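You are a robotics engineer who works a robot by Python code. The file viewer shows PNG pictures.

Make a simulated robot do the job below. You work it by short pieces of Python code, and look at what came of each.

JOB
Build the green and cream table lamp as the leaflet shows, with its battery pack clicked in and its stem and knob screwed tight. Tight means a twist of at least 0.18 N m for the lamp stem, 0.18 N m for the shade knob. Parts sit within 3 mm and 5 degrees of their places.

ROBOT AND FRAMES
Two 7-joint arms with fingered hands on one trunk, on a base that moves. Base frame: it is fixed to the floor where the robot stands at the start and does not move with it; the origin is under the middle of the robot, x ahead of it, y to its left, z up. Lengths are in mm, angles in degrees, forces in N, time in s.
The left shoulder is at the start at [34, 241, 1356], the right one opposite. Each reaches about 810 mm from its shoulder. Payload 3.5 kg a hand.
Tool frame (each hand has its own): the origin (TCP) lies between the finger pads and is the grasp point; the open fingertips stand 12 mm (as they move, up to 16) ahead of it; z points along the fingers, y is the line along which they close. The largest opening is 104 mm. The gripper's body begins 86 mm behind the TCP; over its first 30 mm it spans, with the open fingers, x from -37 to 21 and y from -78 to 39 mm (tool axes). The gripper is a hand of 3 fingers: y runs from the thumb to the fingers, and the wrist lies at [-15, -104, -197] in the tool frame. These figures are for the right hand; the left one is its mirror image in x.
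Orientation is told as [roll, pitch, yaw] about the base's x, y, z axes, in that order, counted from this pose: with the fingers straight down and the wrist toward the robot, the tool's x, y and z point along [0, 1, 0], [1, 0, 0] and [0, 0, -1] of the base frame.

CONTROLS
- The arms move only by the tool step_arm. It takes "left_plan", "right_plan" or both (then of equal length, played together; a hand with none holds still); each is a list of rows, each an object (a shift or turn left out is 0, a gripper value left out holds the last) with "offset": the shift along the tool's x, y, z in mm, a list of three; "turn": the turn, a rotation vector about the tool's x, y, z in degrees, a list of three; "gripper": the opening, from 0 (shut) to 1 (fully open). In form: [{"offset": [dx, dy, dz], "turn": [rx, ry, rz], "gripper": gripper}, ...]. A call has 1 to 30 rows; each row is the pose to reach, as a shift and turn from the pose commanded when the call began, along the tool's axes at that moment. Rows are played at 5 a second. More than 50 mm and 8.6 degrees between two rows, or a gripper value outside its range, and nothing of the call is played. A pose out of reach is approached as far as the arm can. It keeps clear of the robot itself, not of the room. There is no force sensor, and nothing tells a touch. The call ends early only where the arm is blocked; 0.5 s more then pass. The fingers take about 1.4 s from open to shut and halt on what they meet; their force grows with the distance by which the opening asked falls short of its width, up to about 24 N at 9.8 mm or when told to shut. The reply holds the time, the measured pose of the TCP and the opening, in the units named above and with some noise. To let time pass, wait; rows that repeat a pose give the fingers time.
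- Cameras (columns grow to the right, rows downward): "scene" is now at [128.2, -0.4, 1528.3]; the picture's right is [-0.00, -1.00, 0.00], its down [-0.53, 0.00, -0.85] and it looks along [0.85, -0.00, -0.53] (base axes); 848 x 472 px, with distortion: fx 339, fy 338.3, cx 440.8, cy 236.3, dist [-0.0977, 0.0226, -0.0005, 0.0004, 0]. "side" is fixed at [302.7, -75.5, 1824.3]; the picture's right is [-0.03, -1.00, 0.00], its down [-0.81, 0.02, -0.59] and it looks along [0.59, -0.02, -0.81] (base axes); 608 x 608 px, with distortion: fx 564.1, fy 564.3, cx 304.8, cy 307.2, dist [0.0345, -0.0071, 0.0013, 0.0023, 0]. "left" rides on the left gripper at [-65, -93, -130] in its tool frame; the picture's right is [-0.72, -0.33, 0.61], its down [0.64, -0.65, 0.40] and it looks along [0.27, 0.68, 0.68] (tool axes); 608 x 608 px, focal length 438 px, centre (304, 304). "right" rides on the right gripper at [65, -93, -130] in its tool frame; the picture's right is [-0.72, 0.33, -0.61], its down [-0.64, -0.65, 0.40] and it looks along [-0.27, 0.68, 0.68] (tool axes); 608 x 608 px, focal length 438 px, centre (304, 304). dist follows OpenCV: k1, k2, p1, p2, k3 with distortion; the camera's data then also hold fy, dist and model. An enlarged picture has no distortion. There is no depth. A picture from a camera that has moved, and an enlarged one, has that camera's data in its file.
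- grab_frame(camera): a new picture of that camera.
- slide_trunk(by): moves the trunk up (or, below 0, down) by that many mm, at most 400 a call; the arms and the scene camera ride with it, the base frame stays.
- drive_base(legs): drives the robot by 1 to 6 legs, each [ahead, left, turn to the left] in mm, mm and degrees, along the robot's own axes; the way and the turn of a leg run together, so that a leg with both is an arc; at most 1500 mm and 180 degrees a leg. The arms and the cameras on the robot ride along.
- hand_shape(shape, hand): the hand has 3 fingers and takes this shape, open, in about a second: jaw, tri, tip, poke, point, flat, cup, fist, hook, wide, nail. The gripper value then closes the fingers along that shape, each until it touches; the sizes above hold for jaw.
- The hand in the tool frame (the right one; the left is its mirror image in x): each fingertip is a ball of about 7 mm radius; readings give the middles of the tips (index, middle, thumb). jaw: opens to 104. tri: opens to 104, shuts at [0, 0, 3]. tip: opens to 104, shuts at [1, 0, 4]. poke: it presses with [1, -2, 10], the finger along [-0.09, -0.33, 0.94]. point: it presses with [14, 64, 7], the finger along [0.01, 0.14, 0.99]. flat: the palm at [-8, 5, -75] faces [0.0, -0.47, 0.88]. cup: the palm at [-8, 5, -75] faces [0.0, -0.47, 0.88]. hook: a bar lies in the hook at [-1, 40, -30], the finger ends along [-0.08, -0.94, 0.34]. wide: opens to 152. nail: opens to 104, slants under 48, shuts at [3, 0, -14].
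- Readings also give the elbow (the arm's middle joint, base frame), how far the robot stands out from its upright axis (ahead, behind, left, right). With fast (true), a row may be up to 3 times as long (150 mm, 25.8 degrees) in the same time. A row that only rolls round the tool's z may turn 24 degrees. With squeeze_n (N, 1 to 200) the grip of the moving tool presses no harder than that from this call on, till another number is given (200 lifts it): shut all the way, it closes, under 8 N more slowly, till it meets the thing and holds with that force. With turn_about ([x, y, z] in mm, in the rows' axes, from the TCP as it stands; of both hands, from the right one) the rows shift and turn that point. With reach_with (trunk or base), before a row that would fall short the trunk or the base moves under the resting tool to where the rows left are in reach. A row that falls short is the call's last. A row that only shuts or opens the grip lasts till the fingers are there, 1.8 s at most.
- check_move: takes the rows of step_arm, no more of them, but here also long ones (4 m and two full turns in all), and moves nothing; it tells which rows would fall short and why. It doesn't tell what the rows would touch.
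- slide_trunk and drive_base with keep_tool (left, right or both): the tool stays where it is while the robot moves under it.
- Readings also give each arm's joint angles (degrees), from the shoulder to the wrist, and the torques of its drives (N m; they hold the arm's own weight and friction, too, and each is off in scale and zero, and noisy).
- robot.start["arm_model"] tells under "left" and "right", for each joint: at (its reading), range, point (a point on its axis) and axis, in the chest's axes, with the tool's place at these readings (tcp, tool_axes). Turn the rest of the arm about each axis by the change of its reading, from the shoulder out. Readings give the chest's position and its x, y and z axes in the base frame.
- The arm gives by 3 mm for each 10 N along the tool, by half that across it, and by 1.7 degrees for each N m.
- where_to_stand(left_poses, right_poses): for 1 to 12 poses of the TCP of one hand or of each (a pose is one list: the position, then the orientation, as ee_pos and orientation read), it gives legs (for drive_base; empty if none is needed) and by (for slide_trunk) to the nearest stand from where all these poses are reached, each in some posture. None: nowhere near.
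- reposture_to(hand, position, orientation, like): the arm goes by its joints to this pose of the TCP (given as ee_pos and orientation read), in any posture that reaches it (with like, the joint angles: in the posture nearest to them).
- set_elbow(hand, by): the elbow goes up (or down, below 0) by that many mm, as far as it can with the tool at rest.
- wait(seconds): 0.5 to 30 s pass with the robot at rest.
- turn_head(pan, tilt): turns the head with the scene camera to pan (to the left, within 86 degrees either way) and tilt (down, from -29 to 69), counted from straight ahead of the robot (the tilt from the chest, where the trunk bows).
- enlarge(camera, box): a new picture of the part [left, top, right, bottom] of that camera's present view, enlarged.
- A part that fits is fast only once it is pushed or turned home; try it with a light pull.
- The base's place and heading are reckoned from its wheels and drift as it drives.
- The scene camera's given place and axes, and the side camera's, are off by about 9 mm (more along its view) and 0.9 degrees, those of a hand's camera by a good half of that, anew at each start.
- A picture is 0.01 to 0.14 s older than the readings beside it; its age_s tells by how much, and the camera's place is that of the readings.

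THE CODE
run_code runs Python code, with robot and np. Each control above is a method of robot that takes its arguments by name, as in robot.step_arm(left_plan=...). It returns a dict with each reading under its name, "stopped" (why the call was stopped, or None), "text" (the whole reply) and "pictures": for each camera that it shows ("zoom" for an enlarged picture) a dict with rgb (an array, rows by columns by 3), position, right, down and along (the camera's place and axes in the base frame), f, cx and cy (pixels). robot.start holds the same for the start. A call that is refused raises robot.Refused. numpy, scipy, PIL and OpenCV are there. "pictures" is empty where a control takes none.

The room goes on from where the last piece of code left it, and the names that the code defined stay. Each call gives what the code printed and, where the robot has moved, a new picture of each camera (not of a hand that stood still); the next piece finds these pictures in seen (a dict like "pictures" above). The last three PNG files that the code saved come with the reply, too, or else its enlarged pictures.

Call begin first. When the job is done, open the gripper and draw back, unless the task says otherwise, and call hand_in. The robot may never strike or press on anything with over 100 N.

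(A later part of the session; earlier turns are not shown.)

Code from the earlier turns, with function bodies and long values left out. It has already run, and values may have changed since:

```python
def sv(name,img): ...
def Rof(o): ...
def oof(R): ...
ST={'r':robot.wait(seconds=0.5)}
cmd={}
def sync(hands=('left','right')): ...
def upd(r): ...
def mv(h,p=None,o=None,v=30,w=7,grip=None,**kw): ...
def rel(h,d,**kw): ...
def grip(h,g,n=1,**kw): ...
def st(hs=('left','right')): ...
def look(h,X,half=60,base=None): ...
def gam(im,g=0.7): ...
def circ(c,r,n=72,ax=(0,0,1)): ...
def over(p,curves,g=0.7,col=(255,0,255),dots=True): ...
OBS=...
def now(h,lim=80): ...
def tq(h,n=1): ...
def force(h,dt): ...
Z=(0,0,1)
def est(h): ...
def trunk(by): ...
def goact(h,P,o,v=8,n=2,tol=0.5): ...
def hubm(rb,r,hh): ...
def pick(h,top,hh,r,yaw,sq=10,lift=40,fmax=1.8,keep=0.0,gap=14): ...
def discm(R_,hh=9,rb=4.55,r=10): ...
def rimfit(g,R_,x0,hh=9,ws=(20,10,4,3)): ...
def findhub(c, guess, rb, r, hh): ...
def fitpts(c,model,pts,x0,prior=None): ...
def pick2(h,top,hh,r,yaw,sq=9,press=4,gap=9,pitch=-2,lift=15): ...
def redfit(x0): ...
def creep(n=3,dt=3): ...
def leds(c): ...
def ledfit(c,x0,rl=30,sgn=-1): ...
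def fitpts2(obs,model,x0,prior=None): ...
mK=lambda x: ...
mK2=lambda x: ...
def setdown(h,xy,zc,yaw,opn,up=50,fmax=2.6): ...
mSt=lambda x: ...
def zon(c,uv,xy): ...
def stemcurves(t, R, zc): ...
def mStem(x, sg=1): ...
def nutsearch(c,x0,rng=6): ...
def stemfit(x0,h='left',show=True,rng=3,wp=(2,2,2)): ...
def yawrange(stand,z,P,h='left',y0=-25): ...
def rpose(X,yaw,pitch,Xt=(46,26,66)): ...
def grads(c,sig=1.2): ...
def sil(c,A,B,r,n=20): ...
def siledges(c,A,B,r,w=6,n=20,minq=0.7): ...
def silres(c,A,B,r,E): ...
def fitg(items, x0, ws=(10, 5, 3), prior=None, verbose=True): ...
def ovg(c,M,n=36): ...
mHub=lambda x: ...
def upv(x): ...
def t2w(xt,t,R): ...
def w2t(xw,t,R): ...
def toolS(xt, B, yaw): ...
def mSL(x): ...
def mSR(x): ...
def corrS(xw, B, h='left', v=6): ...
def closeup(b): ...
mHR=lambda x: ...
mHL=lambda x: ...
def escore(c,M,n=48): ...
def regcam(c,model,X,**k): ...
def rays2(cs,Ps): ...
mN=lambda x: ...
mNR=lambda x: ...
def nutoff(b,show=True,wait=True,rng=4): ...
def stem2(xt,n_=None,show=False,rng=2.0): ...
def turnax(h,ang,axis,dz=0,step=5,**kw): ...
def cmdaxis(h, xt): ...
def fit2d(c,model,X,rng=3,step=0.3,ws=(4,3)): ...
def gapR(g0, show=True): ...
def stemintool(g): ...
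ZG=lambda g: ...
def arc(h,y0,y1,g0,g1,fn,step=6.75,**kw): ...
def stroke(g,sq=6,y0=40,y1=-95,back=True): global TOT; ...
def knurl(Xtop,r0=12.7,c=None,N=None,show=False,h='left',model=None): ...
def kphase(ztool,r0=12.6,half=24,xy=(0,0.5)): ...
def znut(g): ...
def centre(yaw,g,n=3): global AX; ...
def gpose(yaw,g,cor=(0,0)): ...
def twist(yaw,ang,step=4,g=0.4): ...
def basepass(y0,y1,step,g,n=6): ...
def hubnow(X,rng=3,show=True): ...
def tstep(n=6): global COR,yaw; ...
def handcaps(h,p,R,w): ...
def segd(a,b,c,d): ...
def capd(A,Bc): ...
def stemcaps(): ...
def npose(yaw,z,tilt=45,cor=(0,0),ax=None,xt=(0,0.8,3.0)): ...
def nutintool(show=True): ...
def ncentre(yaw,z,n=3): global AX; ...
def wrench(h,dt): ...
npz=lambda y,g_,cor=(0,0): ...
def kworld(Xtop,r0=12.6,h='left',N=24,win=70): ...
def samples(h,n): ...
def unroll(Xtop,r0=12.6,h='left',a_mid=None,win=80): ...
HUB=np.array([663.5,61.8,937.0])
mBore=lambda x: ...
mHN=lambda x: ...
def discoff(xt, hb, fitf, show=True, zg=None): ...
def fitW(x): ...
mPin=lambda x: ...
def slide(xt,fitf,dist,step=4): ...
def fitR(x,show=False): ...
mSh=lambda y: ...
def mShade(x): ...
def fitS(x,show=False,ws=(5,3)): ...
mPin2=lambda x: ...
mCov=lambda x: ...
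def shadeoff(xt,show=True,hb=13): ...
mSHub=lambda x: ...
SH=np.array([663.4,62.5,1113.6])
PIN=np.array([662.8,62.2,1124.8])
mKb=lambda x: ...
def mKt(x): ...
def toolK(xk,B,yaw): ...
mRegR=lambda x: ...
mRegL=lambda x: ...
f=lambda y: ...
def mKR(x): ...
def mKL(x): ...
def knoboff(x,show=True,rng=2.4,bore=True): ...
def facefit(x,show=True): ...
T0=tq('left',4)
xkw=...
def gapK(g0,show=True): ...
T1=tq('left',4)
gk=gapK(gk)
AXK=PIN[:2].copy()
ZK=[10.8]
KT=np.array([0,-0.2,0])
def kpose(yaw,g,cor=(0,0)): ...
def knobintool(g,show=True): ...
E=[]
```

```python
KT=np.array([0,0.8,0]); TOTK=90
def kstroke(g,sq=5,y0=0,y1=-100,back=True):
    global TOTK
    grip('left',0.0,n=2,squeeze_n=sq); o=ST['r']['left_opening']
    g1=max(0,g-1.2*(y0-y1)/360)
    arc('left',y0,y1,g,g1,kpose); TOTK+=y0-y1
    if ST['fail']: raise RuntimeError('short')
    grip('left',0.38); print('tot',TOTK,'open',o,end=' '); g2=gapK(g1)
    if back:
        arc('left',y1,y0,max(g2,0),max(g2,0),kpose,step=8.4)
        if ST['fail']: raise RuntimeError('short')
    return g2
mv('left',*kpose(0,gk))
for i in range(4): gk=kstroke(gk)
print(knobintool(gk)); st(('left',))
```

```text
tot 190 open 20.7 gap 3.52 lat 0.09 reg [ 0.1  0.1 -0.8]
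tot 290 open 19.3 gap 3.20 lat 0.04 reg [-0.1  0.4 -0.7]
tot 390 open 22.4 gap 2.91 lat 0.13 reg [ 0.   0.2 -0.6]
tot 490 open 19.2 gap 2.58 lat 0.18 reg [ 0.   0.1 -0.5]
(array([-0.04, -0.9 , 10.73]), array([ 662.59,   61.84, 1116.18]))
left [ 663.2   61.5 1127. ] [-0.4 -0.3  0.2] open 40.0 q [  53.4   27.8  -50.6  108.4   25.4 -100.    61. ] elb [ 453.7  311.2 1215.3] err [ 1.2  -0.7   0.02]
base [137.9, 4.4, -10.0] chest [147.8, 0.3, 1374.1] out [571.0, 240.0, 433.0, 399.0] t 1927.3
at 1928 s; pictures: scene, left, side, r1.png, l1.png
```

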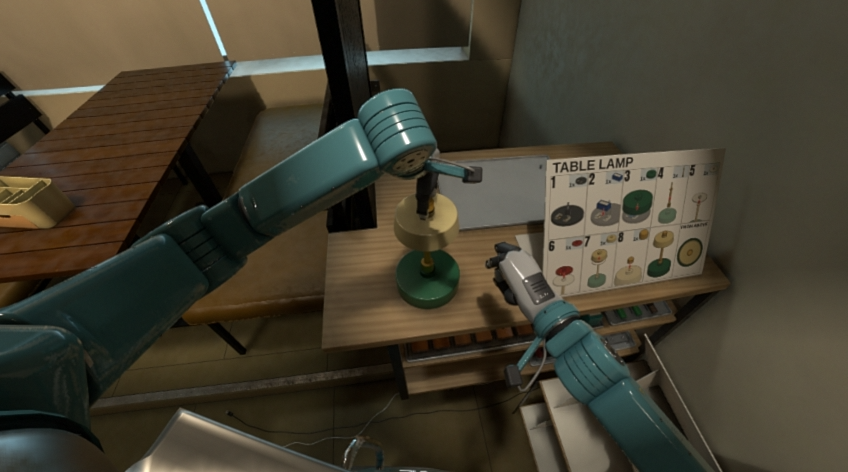

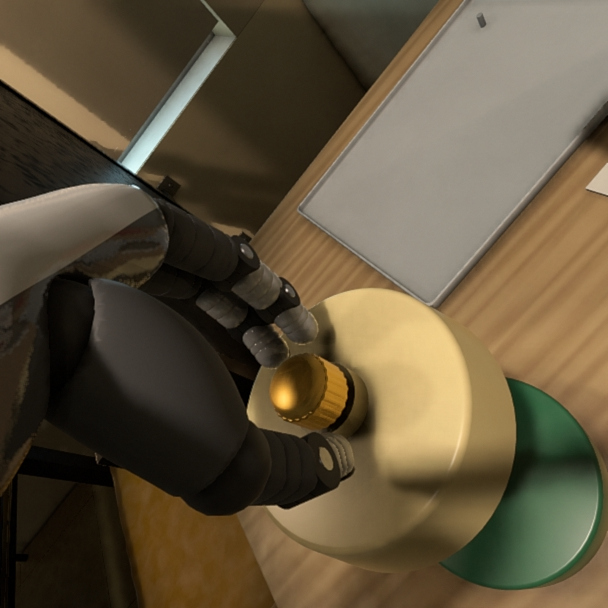

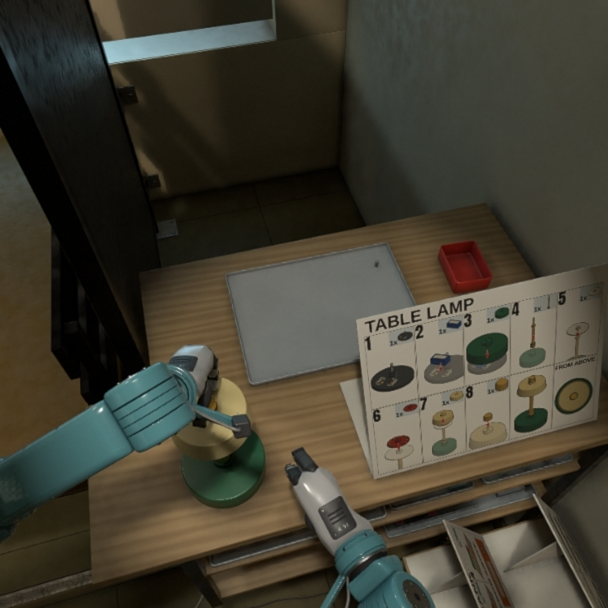

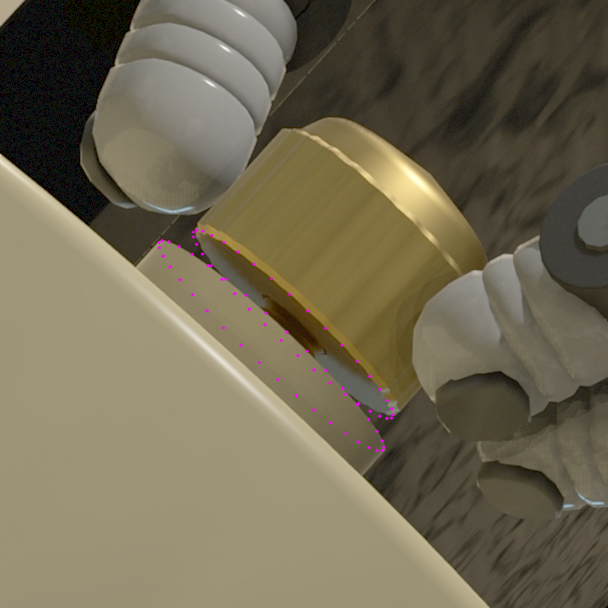

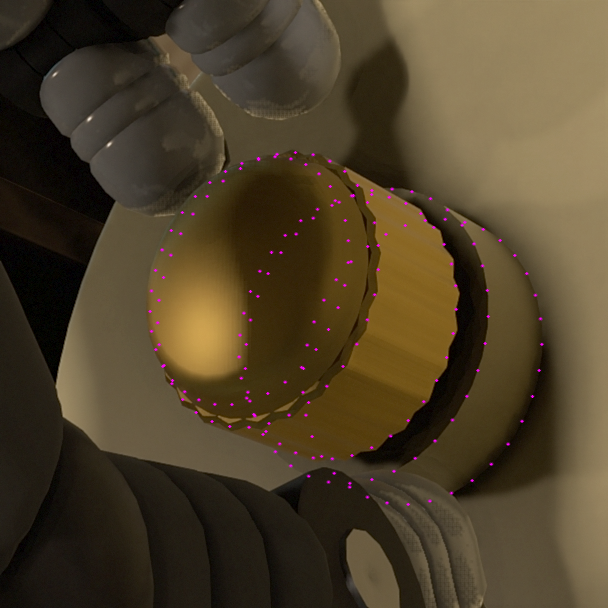

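```python
for i in range(2):
    gk=kstroke(gk)
    print(ST['r']['left_elbow'] if 'left_elbow' in ST['r'] else [k for k in ST['r'] if 'elbow' in k])
print(knobintool(gk))
```

```text
tot 590 open 23.3 gap 2.26 lat 0.04 reg [-0.1  0.   0.2]
[456.6, 313.4, 1216.9]
tot 690 open 20.4 gap 1.92 lat 0.41 reg [-0.1  0.4 -1. ]
[457.8, 319.1, 1223.7]
(array([-0.09,  0.19, 11.46]), array([ 662.69,   62.16, 1115.52]))
at 1947 s; pictures: scene, side, r1.png, l1.png
```

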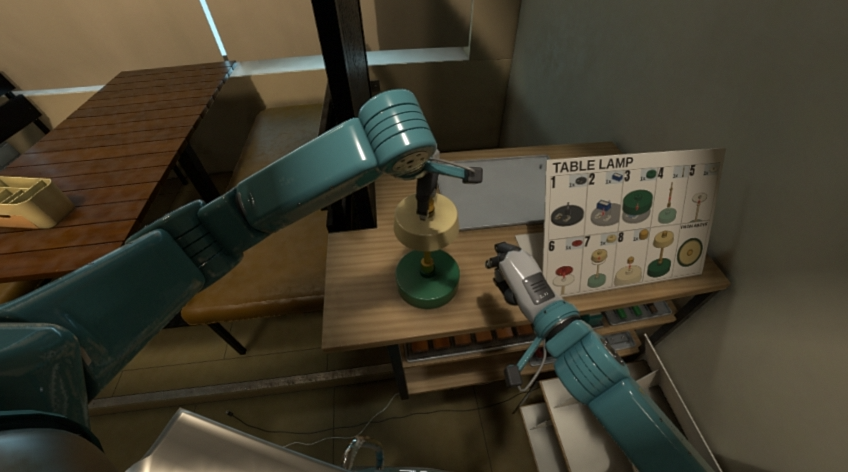

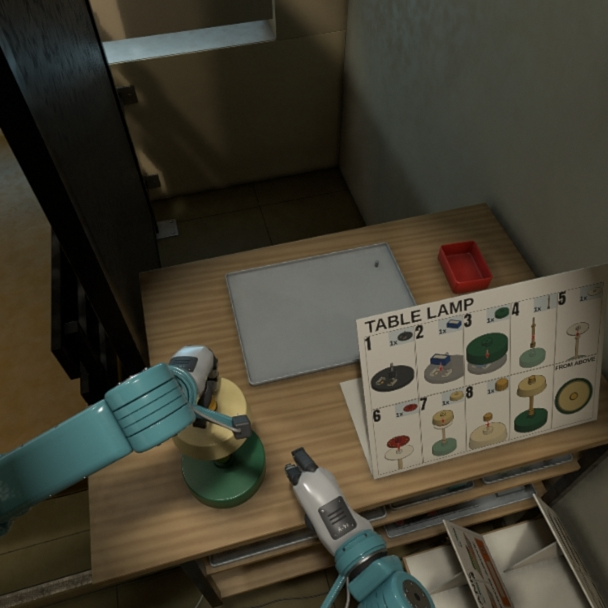

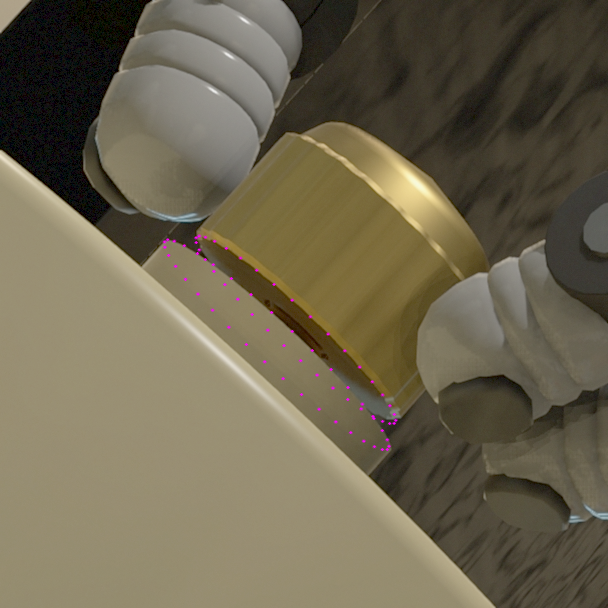

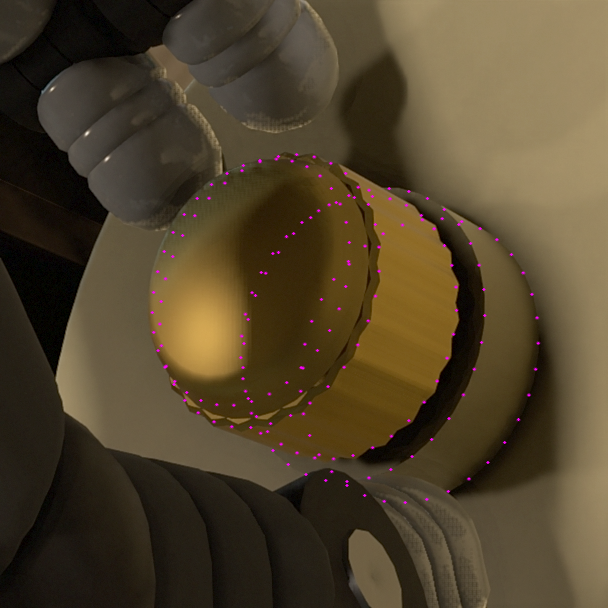

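```python
for i in range(3):
    gk=kstroke(gk)
    print(ST['r']['left_elbow'])
print(knobintool(gk))
```

```text
tot 790 open 21.0 gap 1.55 lat 0.03 reg [ 0.2  0.  -0.7]
[461.0, 319.8, 1229.0]
tot 890 open 18.5 gap 1.22 lat 0.07 reg [-0.1  0.3 -0. ]
[462.0, 323.3, 1235.4]
tot 990 open 19.2 gap 0.94 lat 0.06 reg [-0.1  0.5 -0.8]
[465.2, 326.8, 1237.8]
(array([ 0.45, -0.26, 11.59]), array([ 662.14,   61.97, 1114.54]))
at 1974 s; pictures: scene, side, r1.png, l1.png
```

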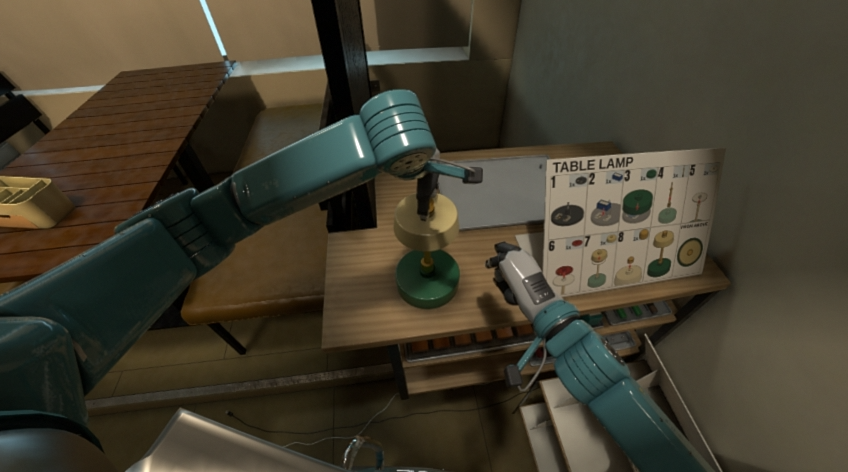

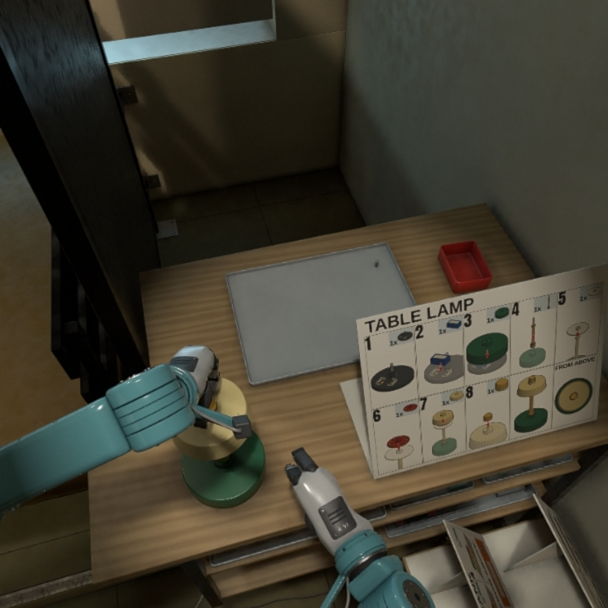

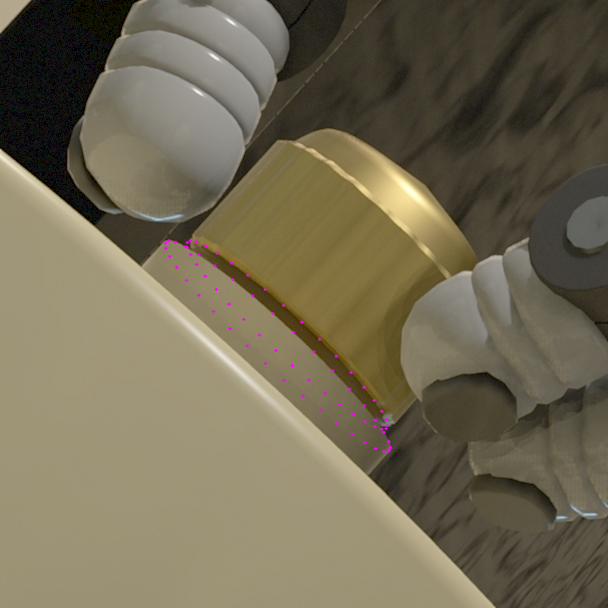

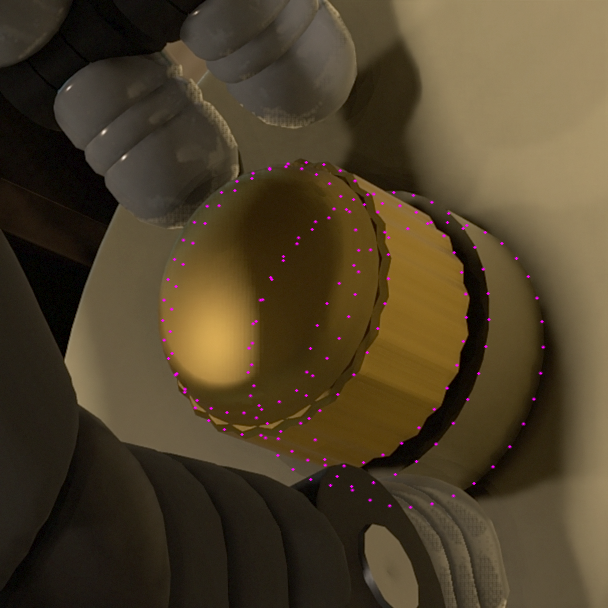

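```python
for i in range(2):
    gk=kstroke(gk)
    print(ST['r']['left_elbow'])
print(knobintool(gk))
```

```text
tot 1090 open 19.7 gap -0.31 lat 0.01 reg [-0.   0.5 -1.2]
[465.5, 327.7, 1242.7]
tot 1190 open 19.7 gap -0.30 lat 0.00 reg [ 0.2  0.  -1. ]
[463.1, 329.5, 1247.1]
(array([-0.01,  0.13, 11.26]), array([ 662.83,   62.12, 1113.3 ]))
at 1992 s; pictures: scene, side, r1.png, l1.png
```

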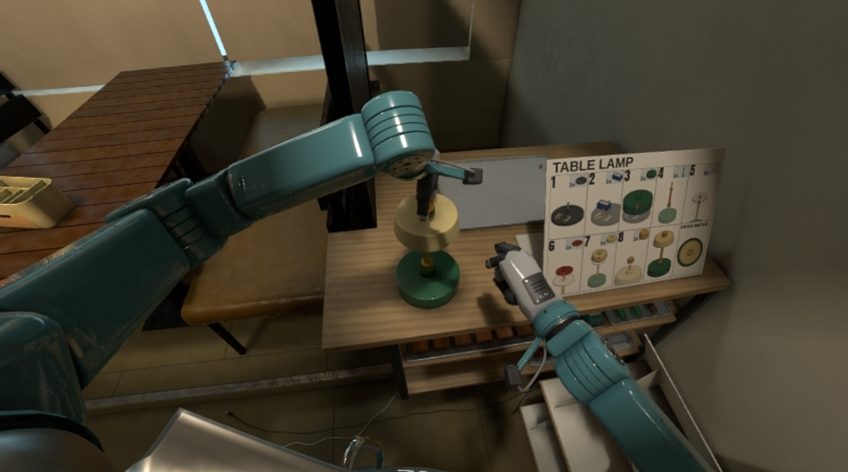

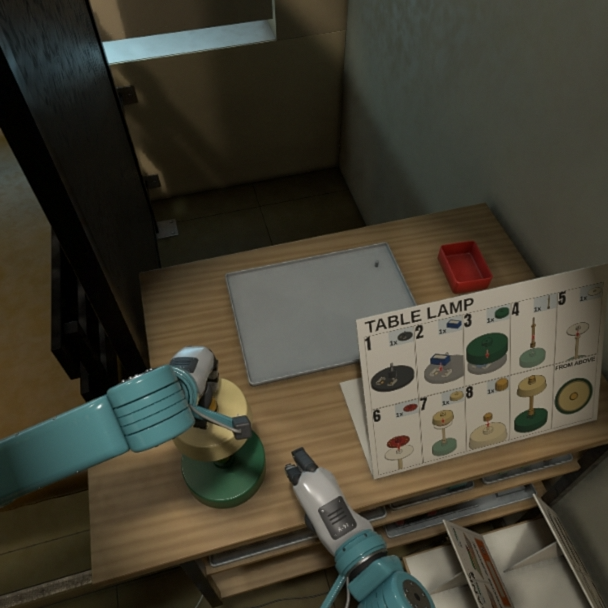

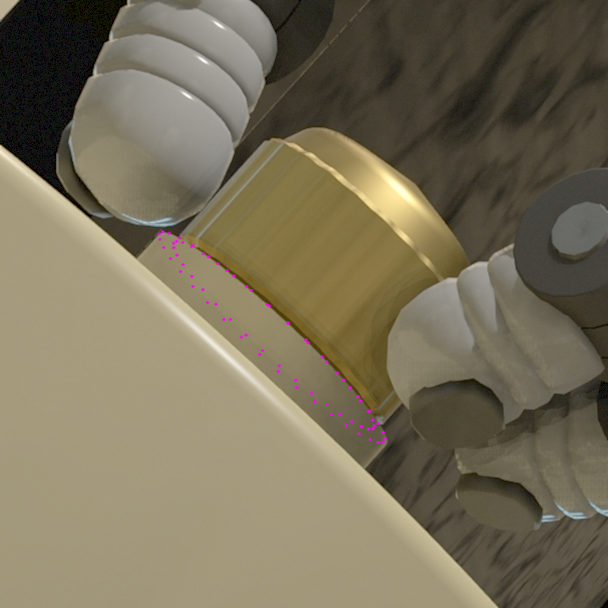

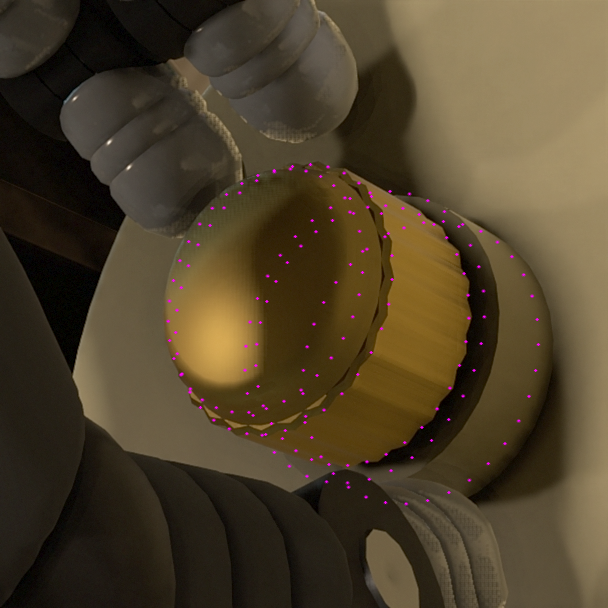

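```python
c=look('right',SH+[0,0,6],22); sv('r1.png',gam(c['rgb'],0.6) if True else c['rgb'])
```

```text
at 1992 s; pictures: r1.png
```

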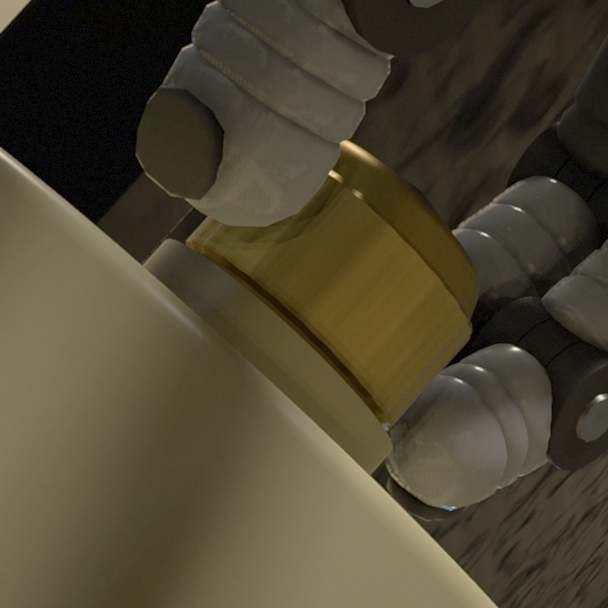

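```python
def topK(g0=0.3,show=True):
    c=look('right',SH+[0,0,6],26)
    rz,s2=regcam(c,lambda x:(mRegR(x)[0][1:],mRegR(x)[1][1:]),PIN,rng=2.1)
    m=lambda X:([(X+[0,0,13.5],13.35,Z,'near')],[(X+[0,0,2],X+[0,0,12],13.45)])
    Y=fit2d(rz,m,np.r_[PIN[:2],SH[2]+g0],rng=1.0,step=0.2,ws=(3,3)); o=rz['position']; d=Y-o
    t=((PIN-o)[:2]@d[:2])/(d[:2]@d[:2]); P=o+t*d
    if show: sv('r1.png',over(rz,[circ(C,r,36,ax) for C,r,ax,arc in m(Y)[0]+mRegR(PIN)[0][1:]],g=0.5))
    print('top-gap %.2f lat %.2f'%(P[2]-SH[2],np.linalg.norm((P-PIN)[:2])),'reg',np.round(s2,1)); return P[2]-SH[2],c
def kstroke2(g,sq=5,y0=0,y1=-100,back=True,gend=None):
    global TOTK
    grip('left',0.0,n=2,squeeze_n=sq); o=ST['r']['left_opening']
    g1=max(0,g-1.2*(y0-y1)/360) if gend is None else gend
    arc('left',y0,y1,g,g1,kpose); TOTK+=y0-y1
    if ST['fail']: raise RuntimeError('short')
    grip('left',0.38); print('tot',TOTK,'open',o,end=' '); g2,c=topK(g1)
    if back:
        arc('left',y1,y0,g1,g1,kpose,step=8.4)
        if ST['fail']: raise RuntimeError('short')
    return g2,c
topK()
arc('left',0,-100,0.3,0.3,kpose,step=8.4); a,ca=topK(); arc('left',-100,0,0.3,0.3,kpose,step=8.4)
b,cb=kstroke2(0.3)
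sv('m.png',np.hstack([gam(ca['rgb'],0.6),gam(cb['rgb'],0.6)]))
```

```text
top-gap 0.70 lat 0.04 reg [-0.1  0.6 -1.1]
top-gap 0.66 lat 0.02 reg [ 0.1  0.2 -0.8]
tot 1290 open 19.1 top-gap 0.33 lat 0.07 reg [ 0.2  0.1 -1.2]
at 2007 s; pictures: scene, side, r1.png, m.png
```

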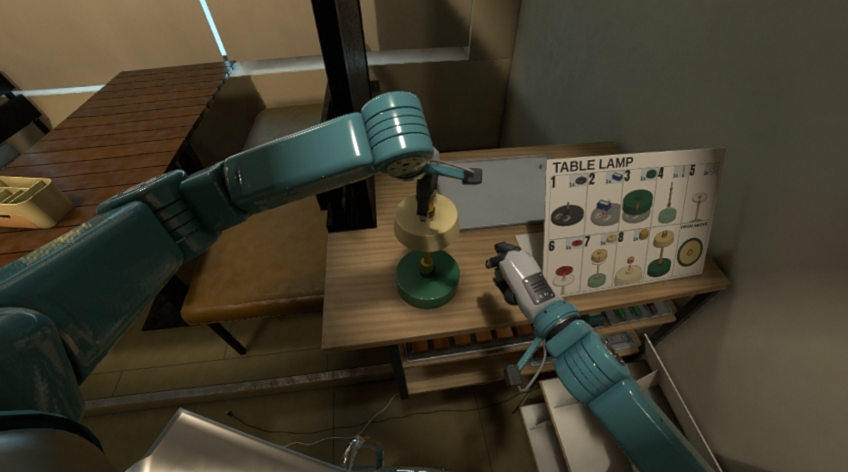

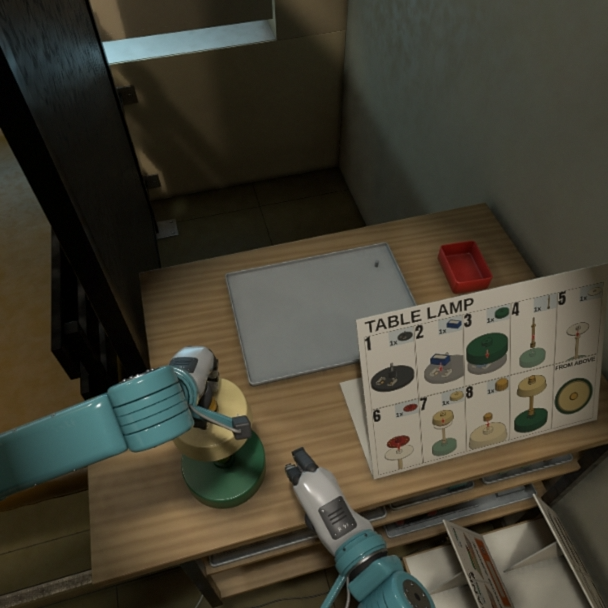

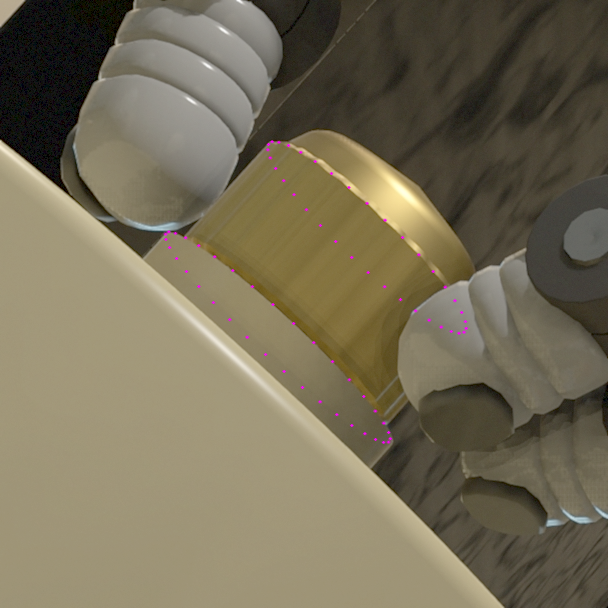

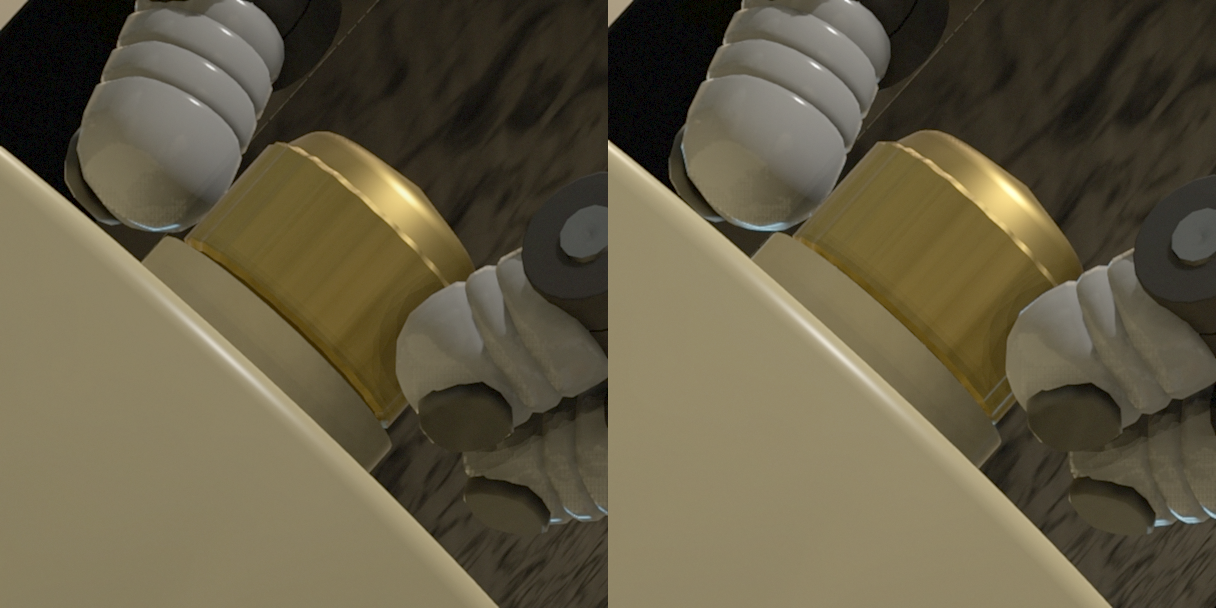

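```python
b2,cb2=kstroke2(0.0)
sv('m.png',np.hstack([gam(cb['rgb'],0.6),gam(cb2['rgb'],0.6)]))
print(knobintool(0.0)); print(ST['r']['left_elbow'],ST['r']['left_joint angles'])
```

```text
tot 1390 open 20.5 top-gap -0.02 lat 0.12 reg [-0.1  0.4 -0.8]
(array([-1.1 , -0.44, 11.9 ]), array([ 661.68,   61.77, 1113.6 ]))
[472.0, 340.4, 1263.0] [63.9, 33.7, -65.2, 108.5, 34.2, -94.0, 71.3]
at 2017 s; pictures: scene, side, r1.png, m.png, l1.png
```

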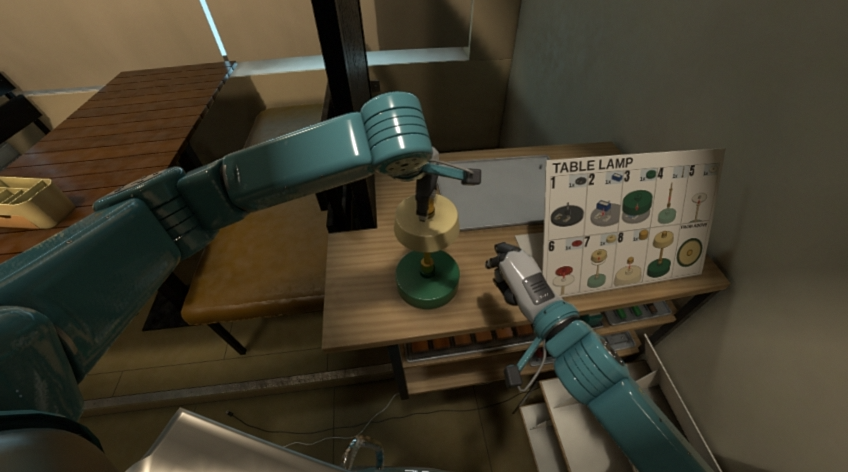

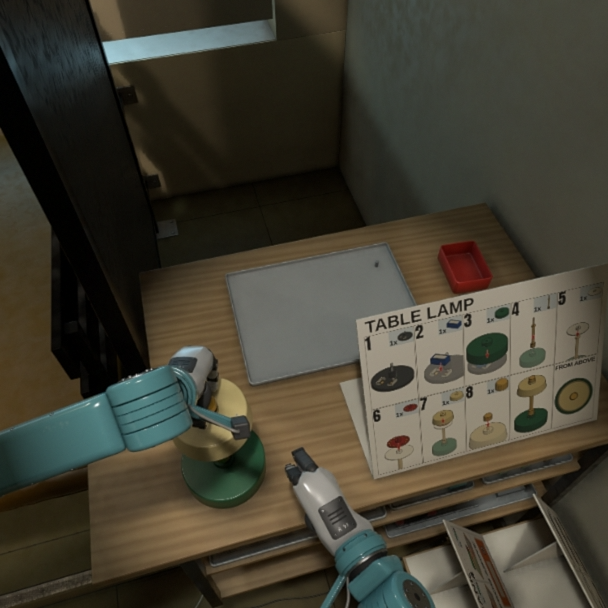

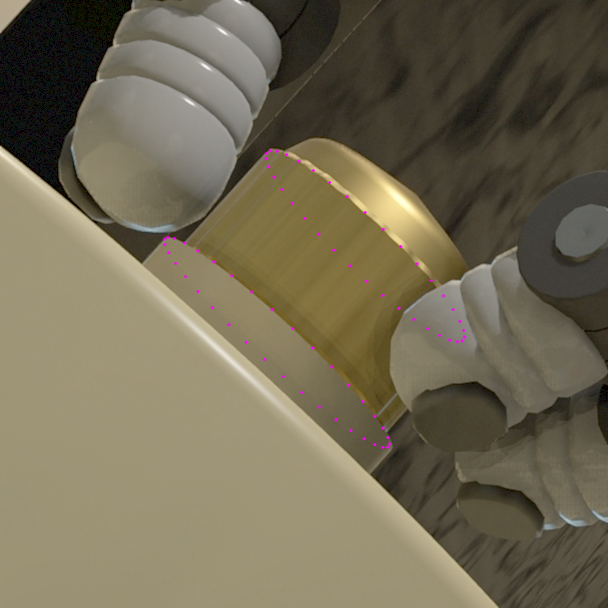

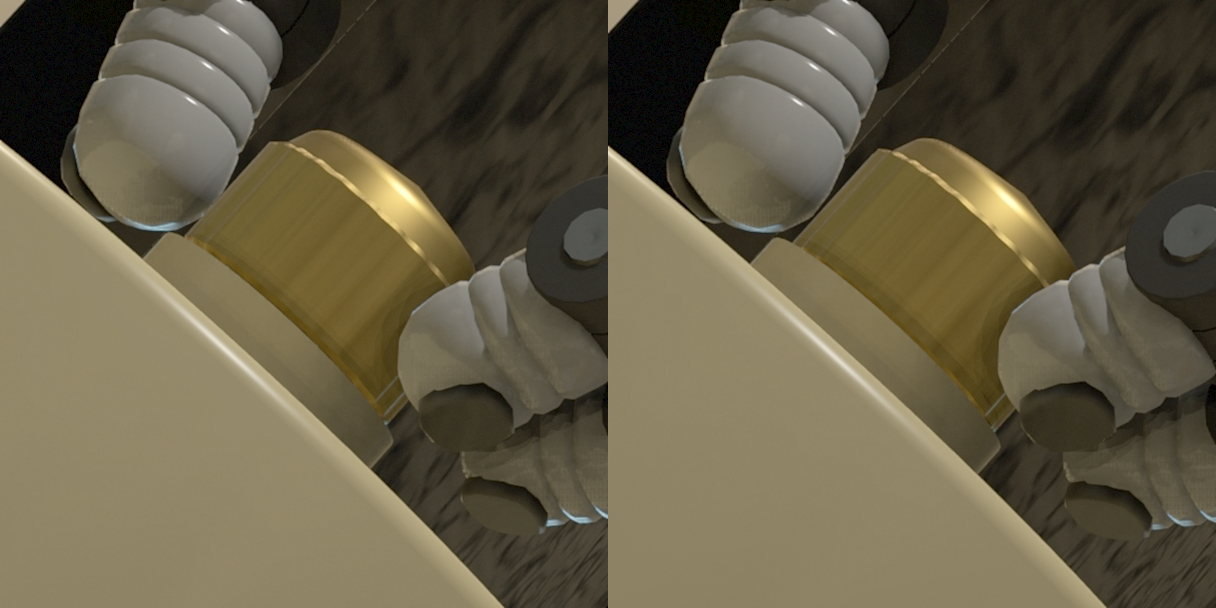

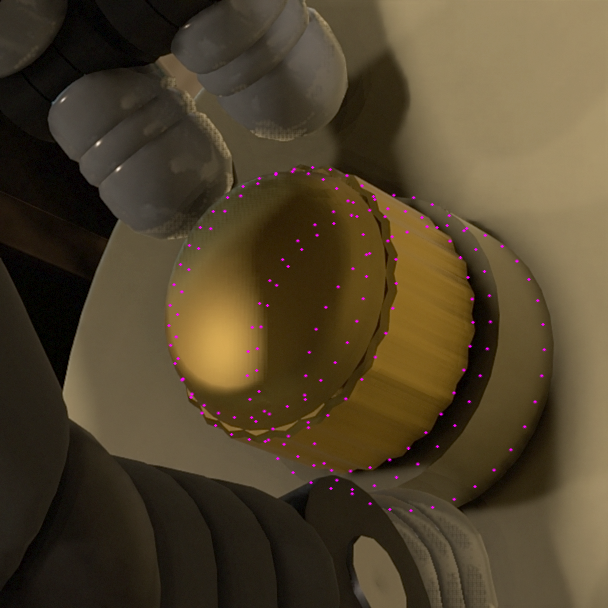

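```python
mv('left',*kpose(0,22)); upd(robot.set_elbow(hand='left',by=-50)); print(ST['r']['left_elbow'],now('left'))
mv('left',*kpose(0,8)); print(knobintool(0.0))
mv('left',*kpose(0,0)); print(knobintool(0.0))
```

```text
[458.4, 311.4, 1222.7] {'stem': (64, 'fing')}
(array([-0.59, -1.21, 17.6 ]), array([ 661.03,   61.18, 1113.6 ]))
(array([-0.29, -0.95, 10.79]), array([ 661.64,   61.86, 1113.6 ]))
at 2020 s; pictures: scene, side, l1.png
```

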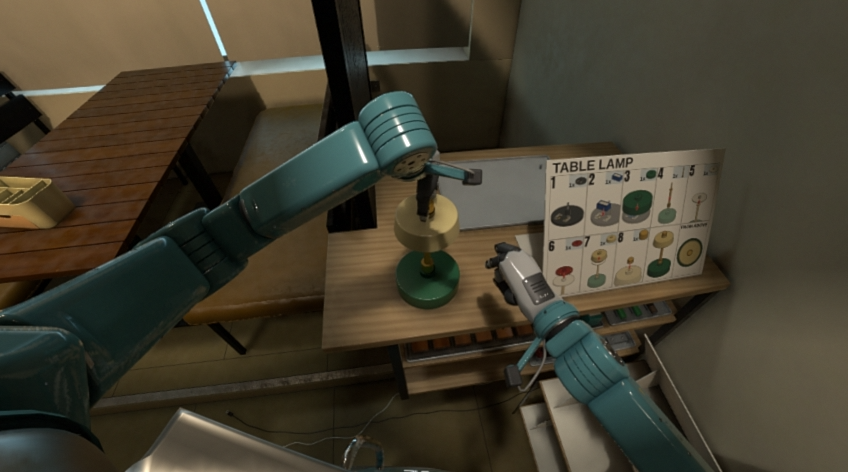

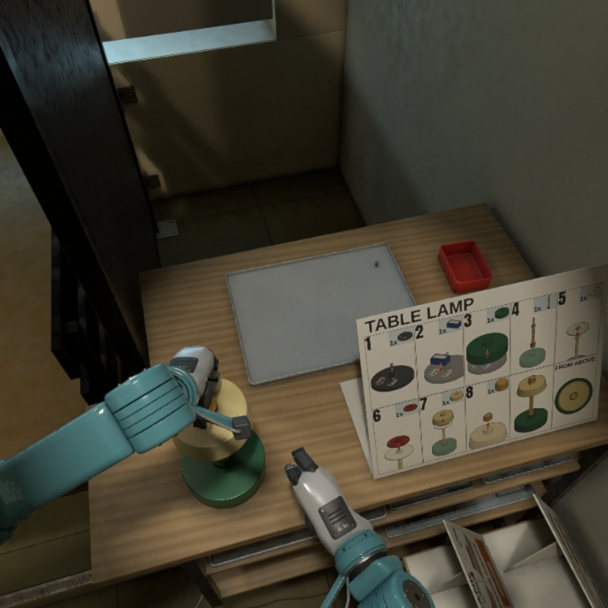

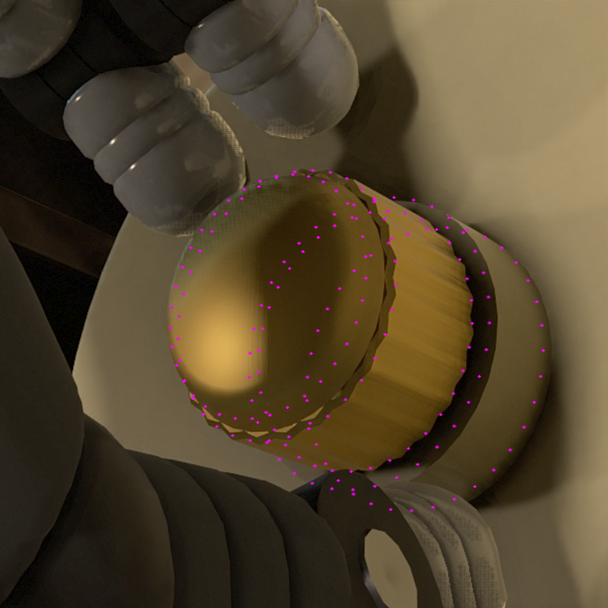

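```python
AXK=np.array(AXK,float)+[-0.5,0]
b3,cb3=kstroke2(0.0,gend=-0.3)
sv('m.png',np.hstack([gam(cb2['rgb'],0.6),gam(cb3['rgb'],0.6)]))
print(knobintool(b3)); print(ST['r']['left_elbow'],ST['r']['left_joint angles'])
```

```text
tot 1490 open 19.5 top-gap -0.29 lat 0.03 reg [-0.1  0.5 -1.2]
(array([-0.93,  0.32, 12.46]), array([ 661.74,   61.71, 1113.31]))
[452.0, 315.2, 1215.6] [53.1, 28.0, -50.8, 108.7, 25.3, -100.0, 61.2]
at 2030 s; pictures: scene, side, r1.png, m.png, l1.png
```

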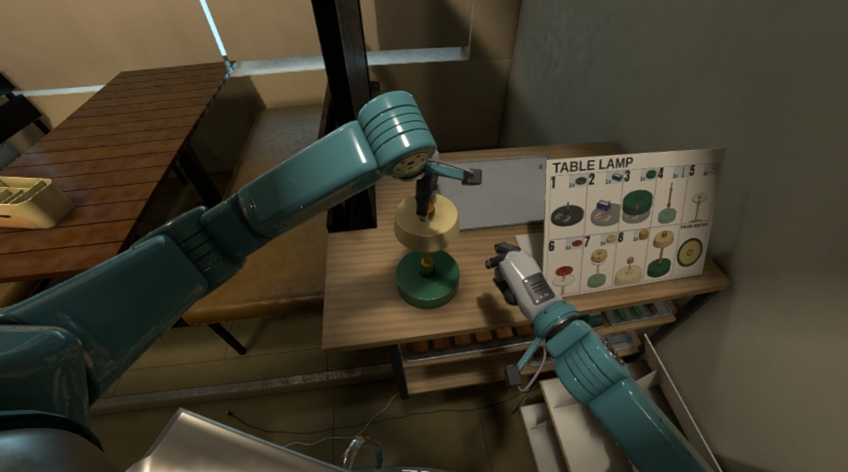

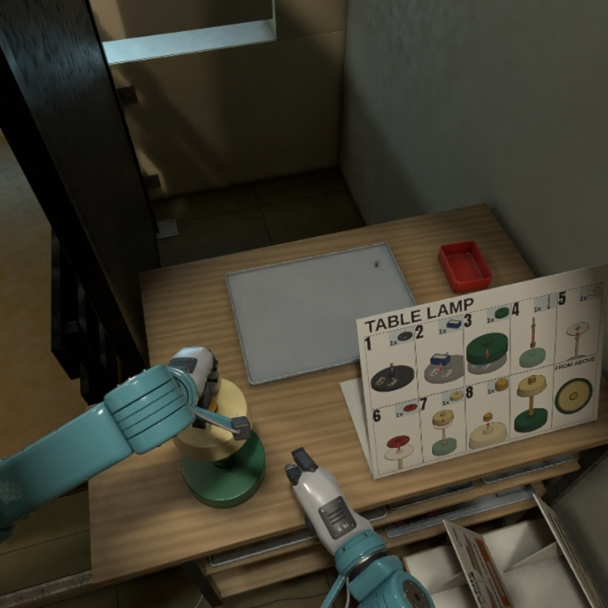

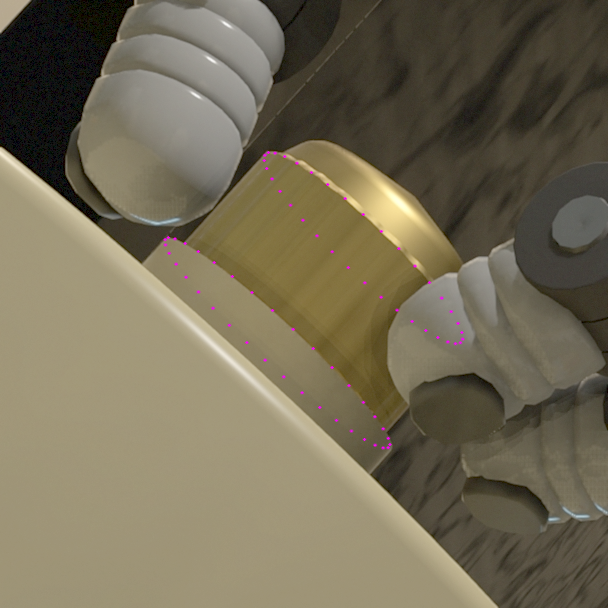

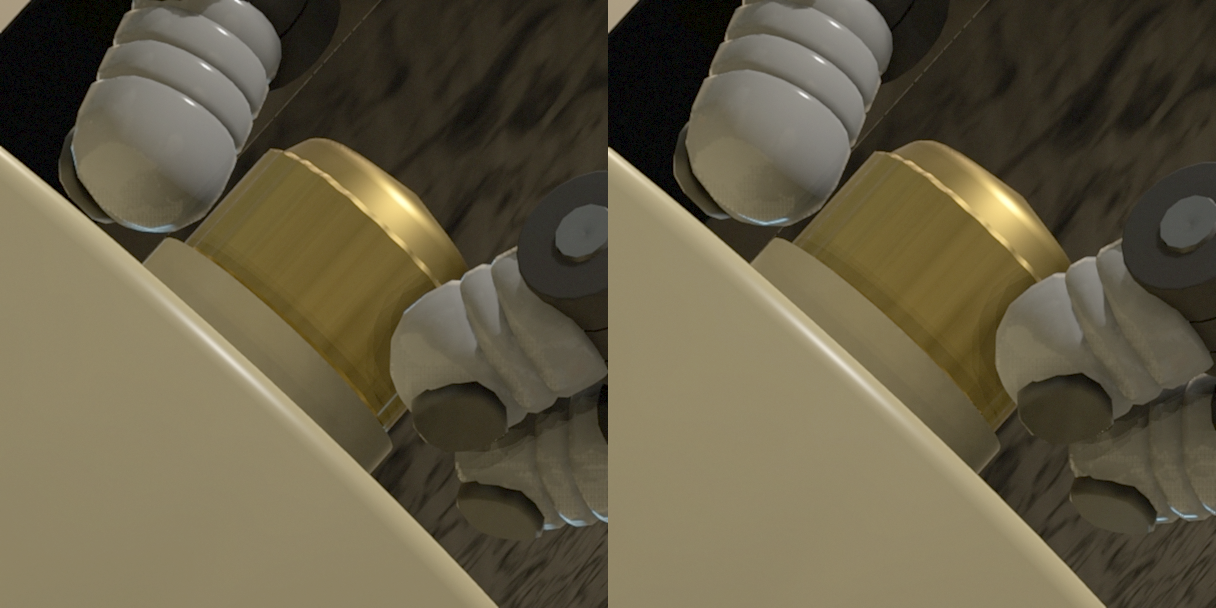

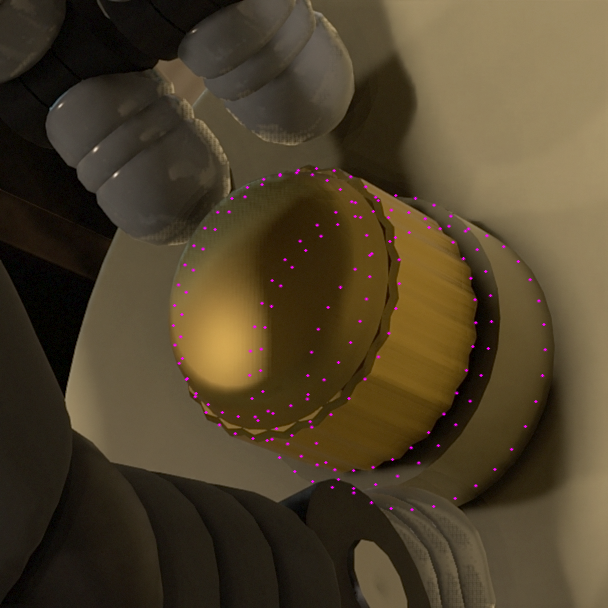

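```python
b4,cb4=kstroke2(-0.5,gend=-0.8)
sv('m.png',np.hstack([gam(cb3['rgb'],0.6),gam(cb4['rgb'],0.6)]))
print(knobintool(b4)); print(ST['r']['left_elbow'],ST['r']['left_joint angles'])
```

```text
tot 1590 open 19.9 top-gap -0.33 lat 0.03 reg [ 0.2 -0.1 -0.5]
(array([-1.35, -0.25, 10.87]), array([ 661.58,   62.02, 1113.27]))
[453.3, 322.0, 1219.0] [54.5, 28.9, -53.0, 108.5, 26.6, -99.2, 62.7]
at 2039 s; pictures: scene, side, r1.png, m.png, l1.png
```

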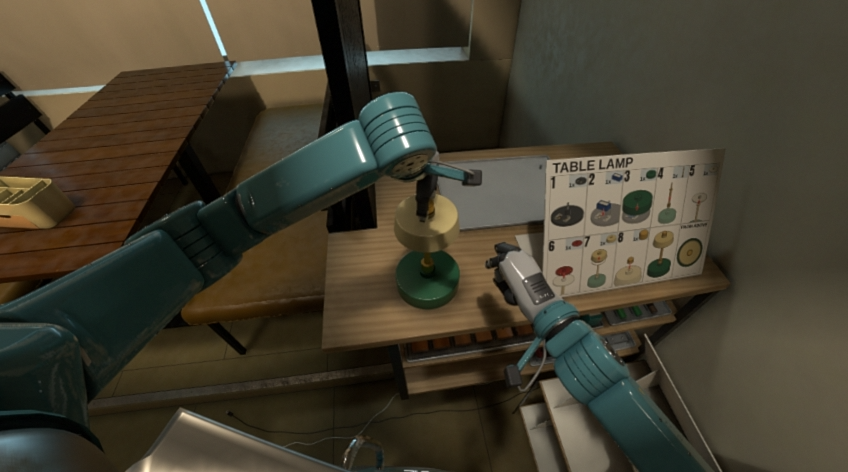

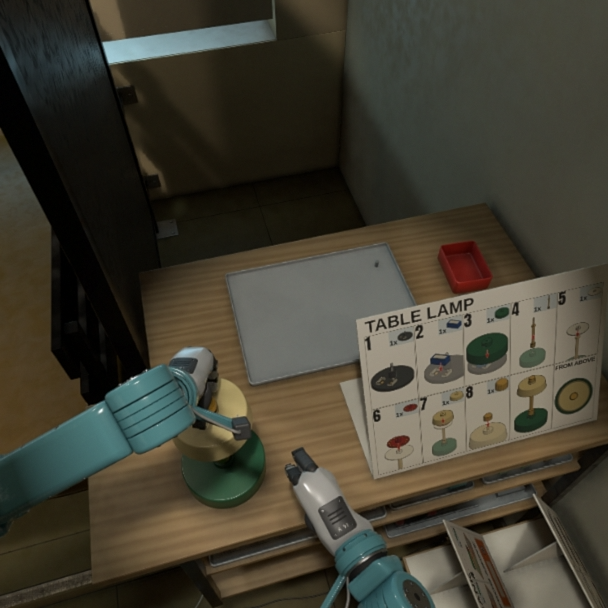

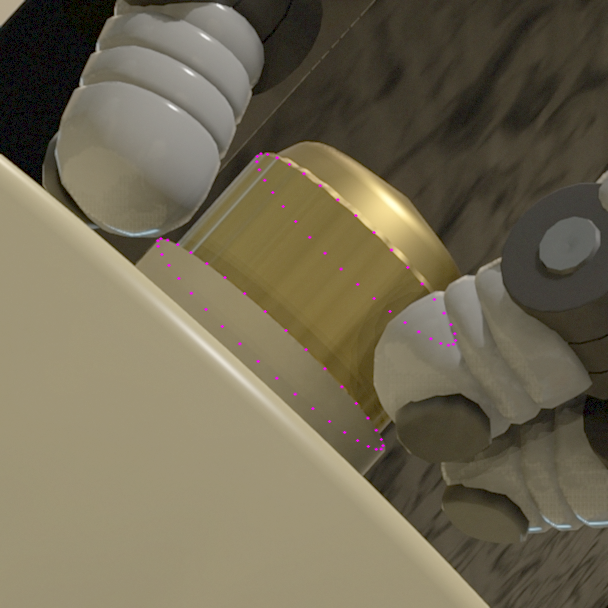

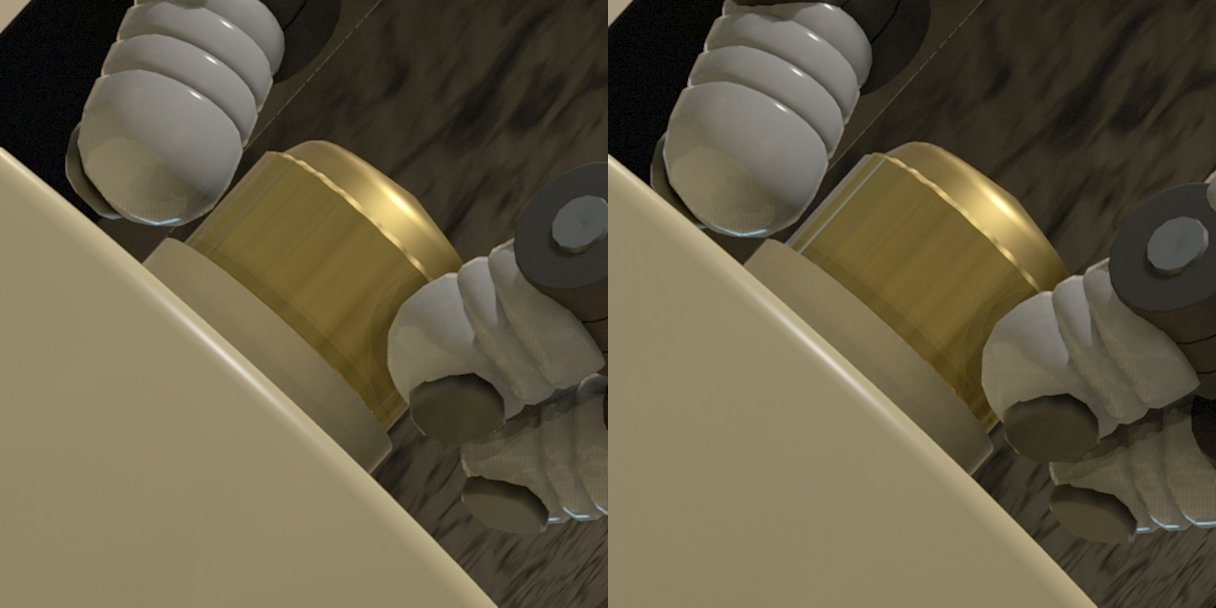

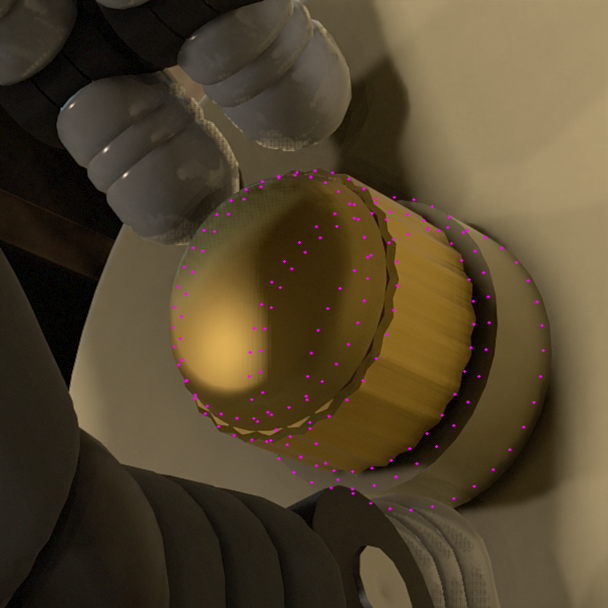

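```python
print(OBS.keys())
Rr=Rof([0,-24,28]); PP=np.r_[HUB[:2]+[0,-52],923.]; Pt=PP-Rr@[1,-2,10]; print(Pt)
```

```text
dict_keys(['leaf', 'post', 'wall', 'table', 'lamp', 'stem'])
[661.99   7.87 932.95]
at 2039 s; pictures: none, as the robot has not moved
```

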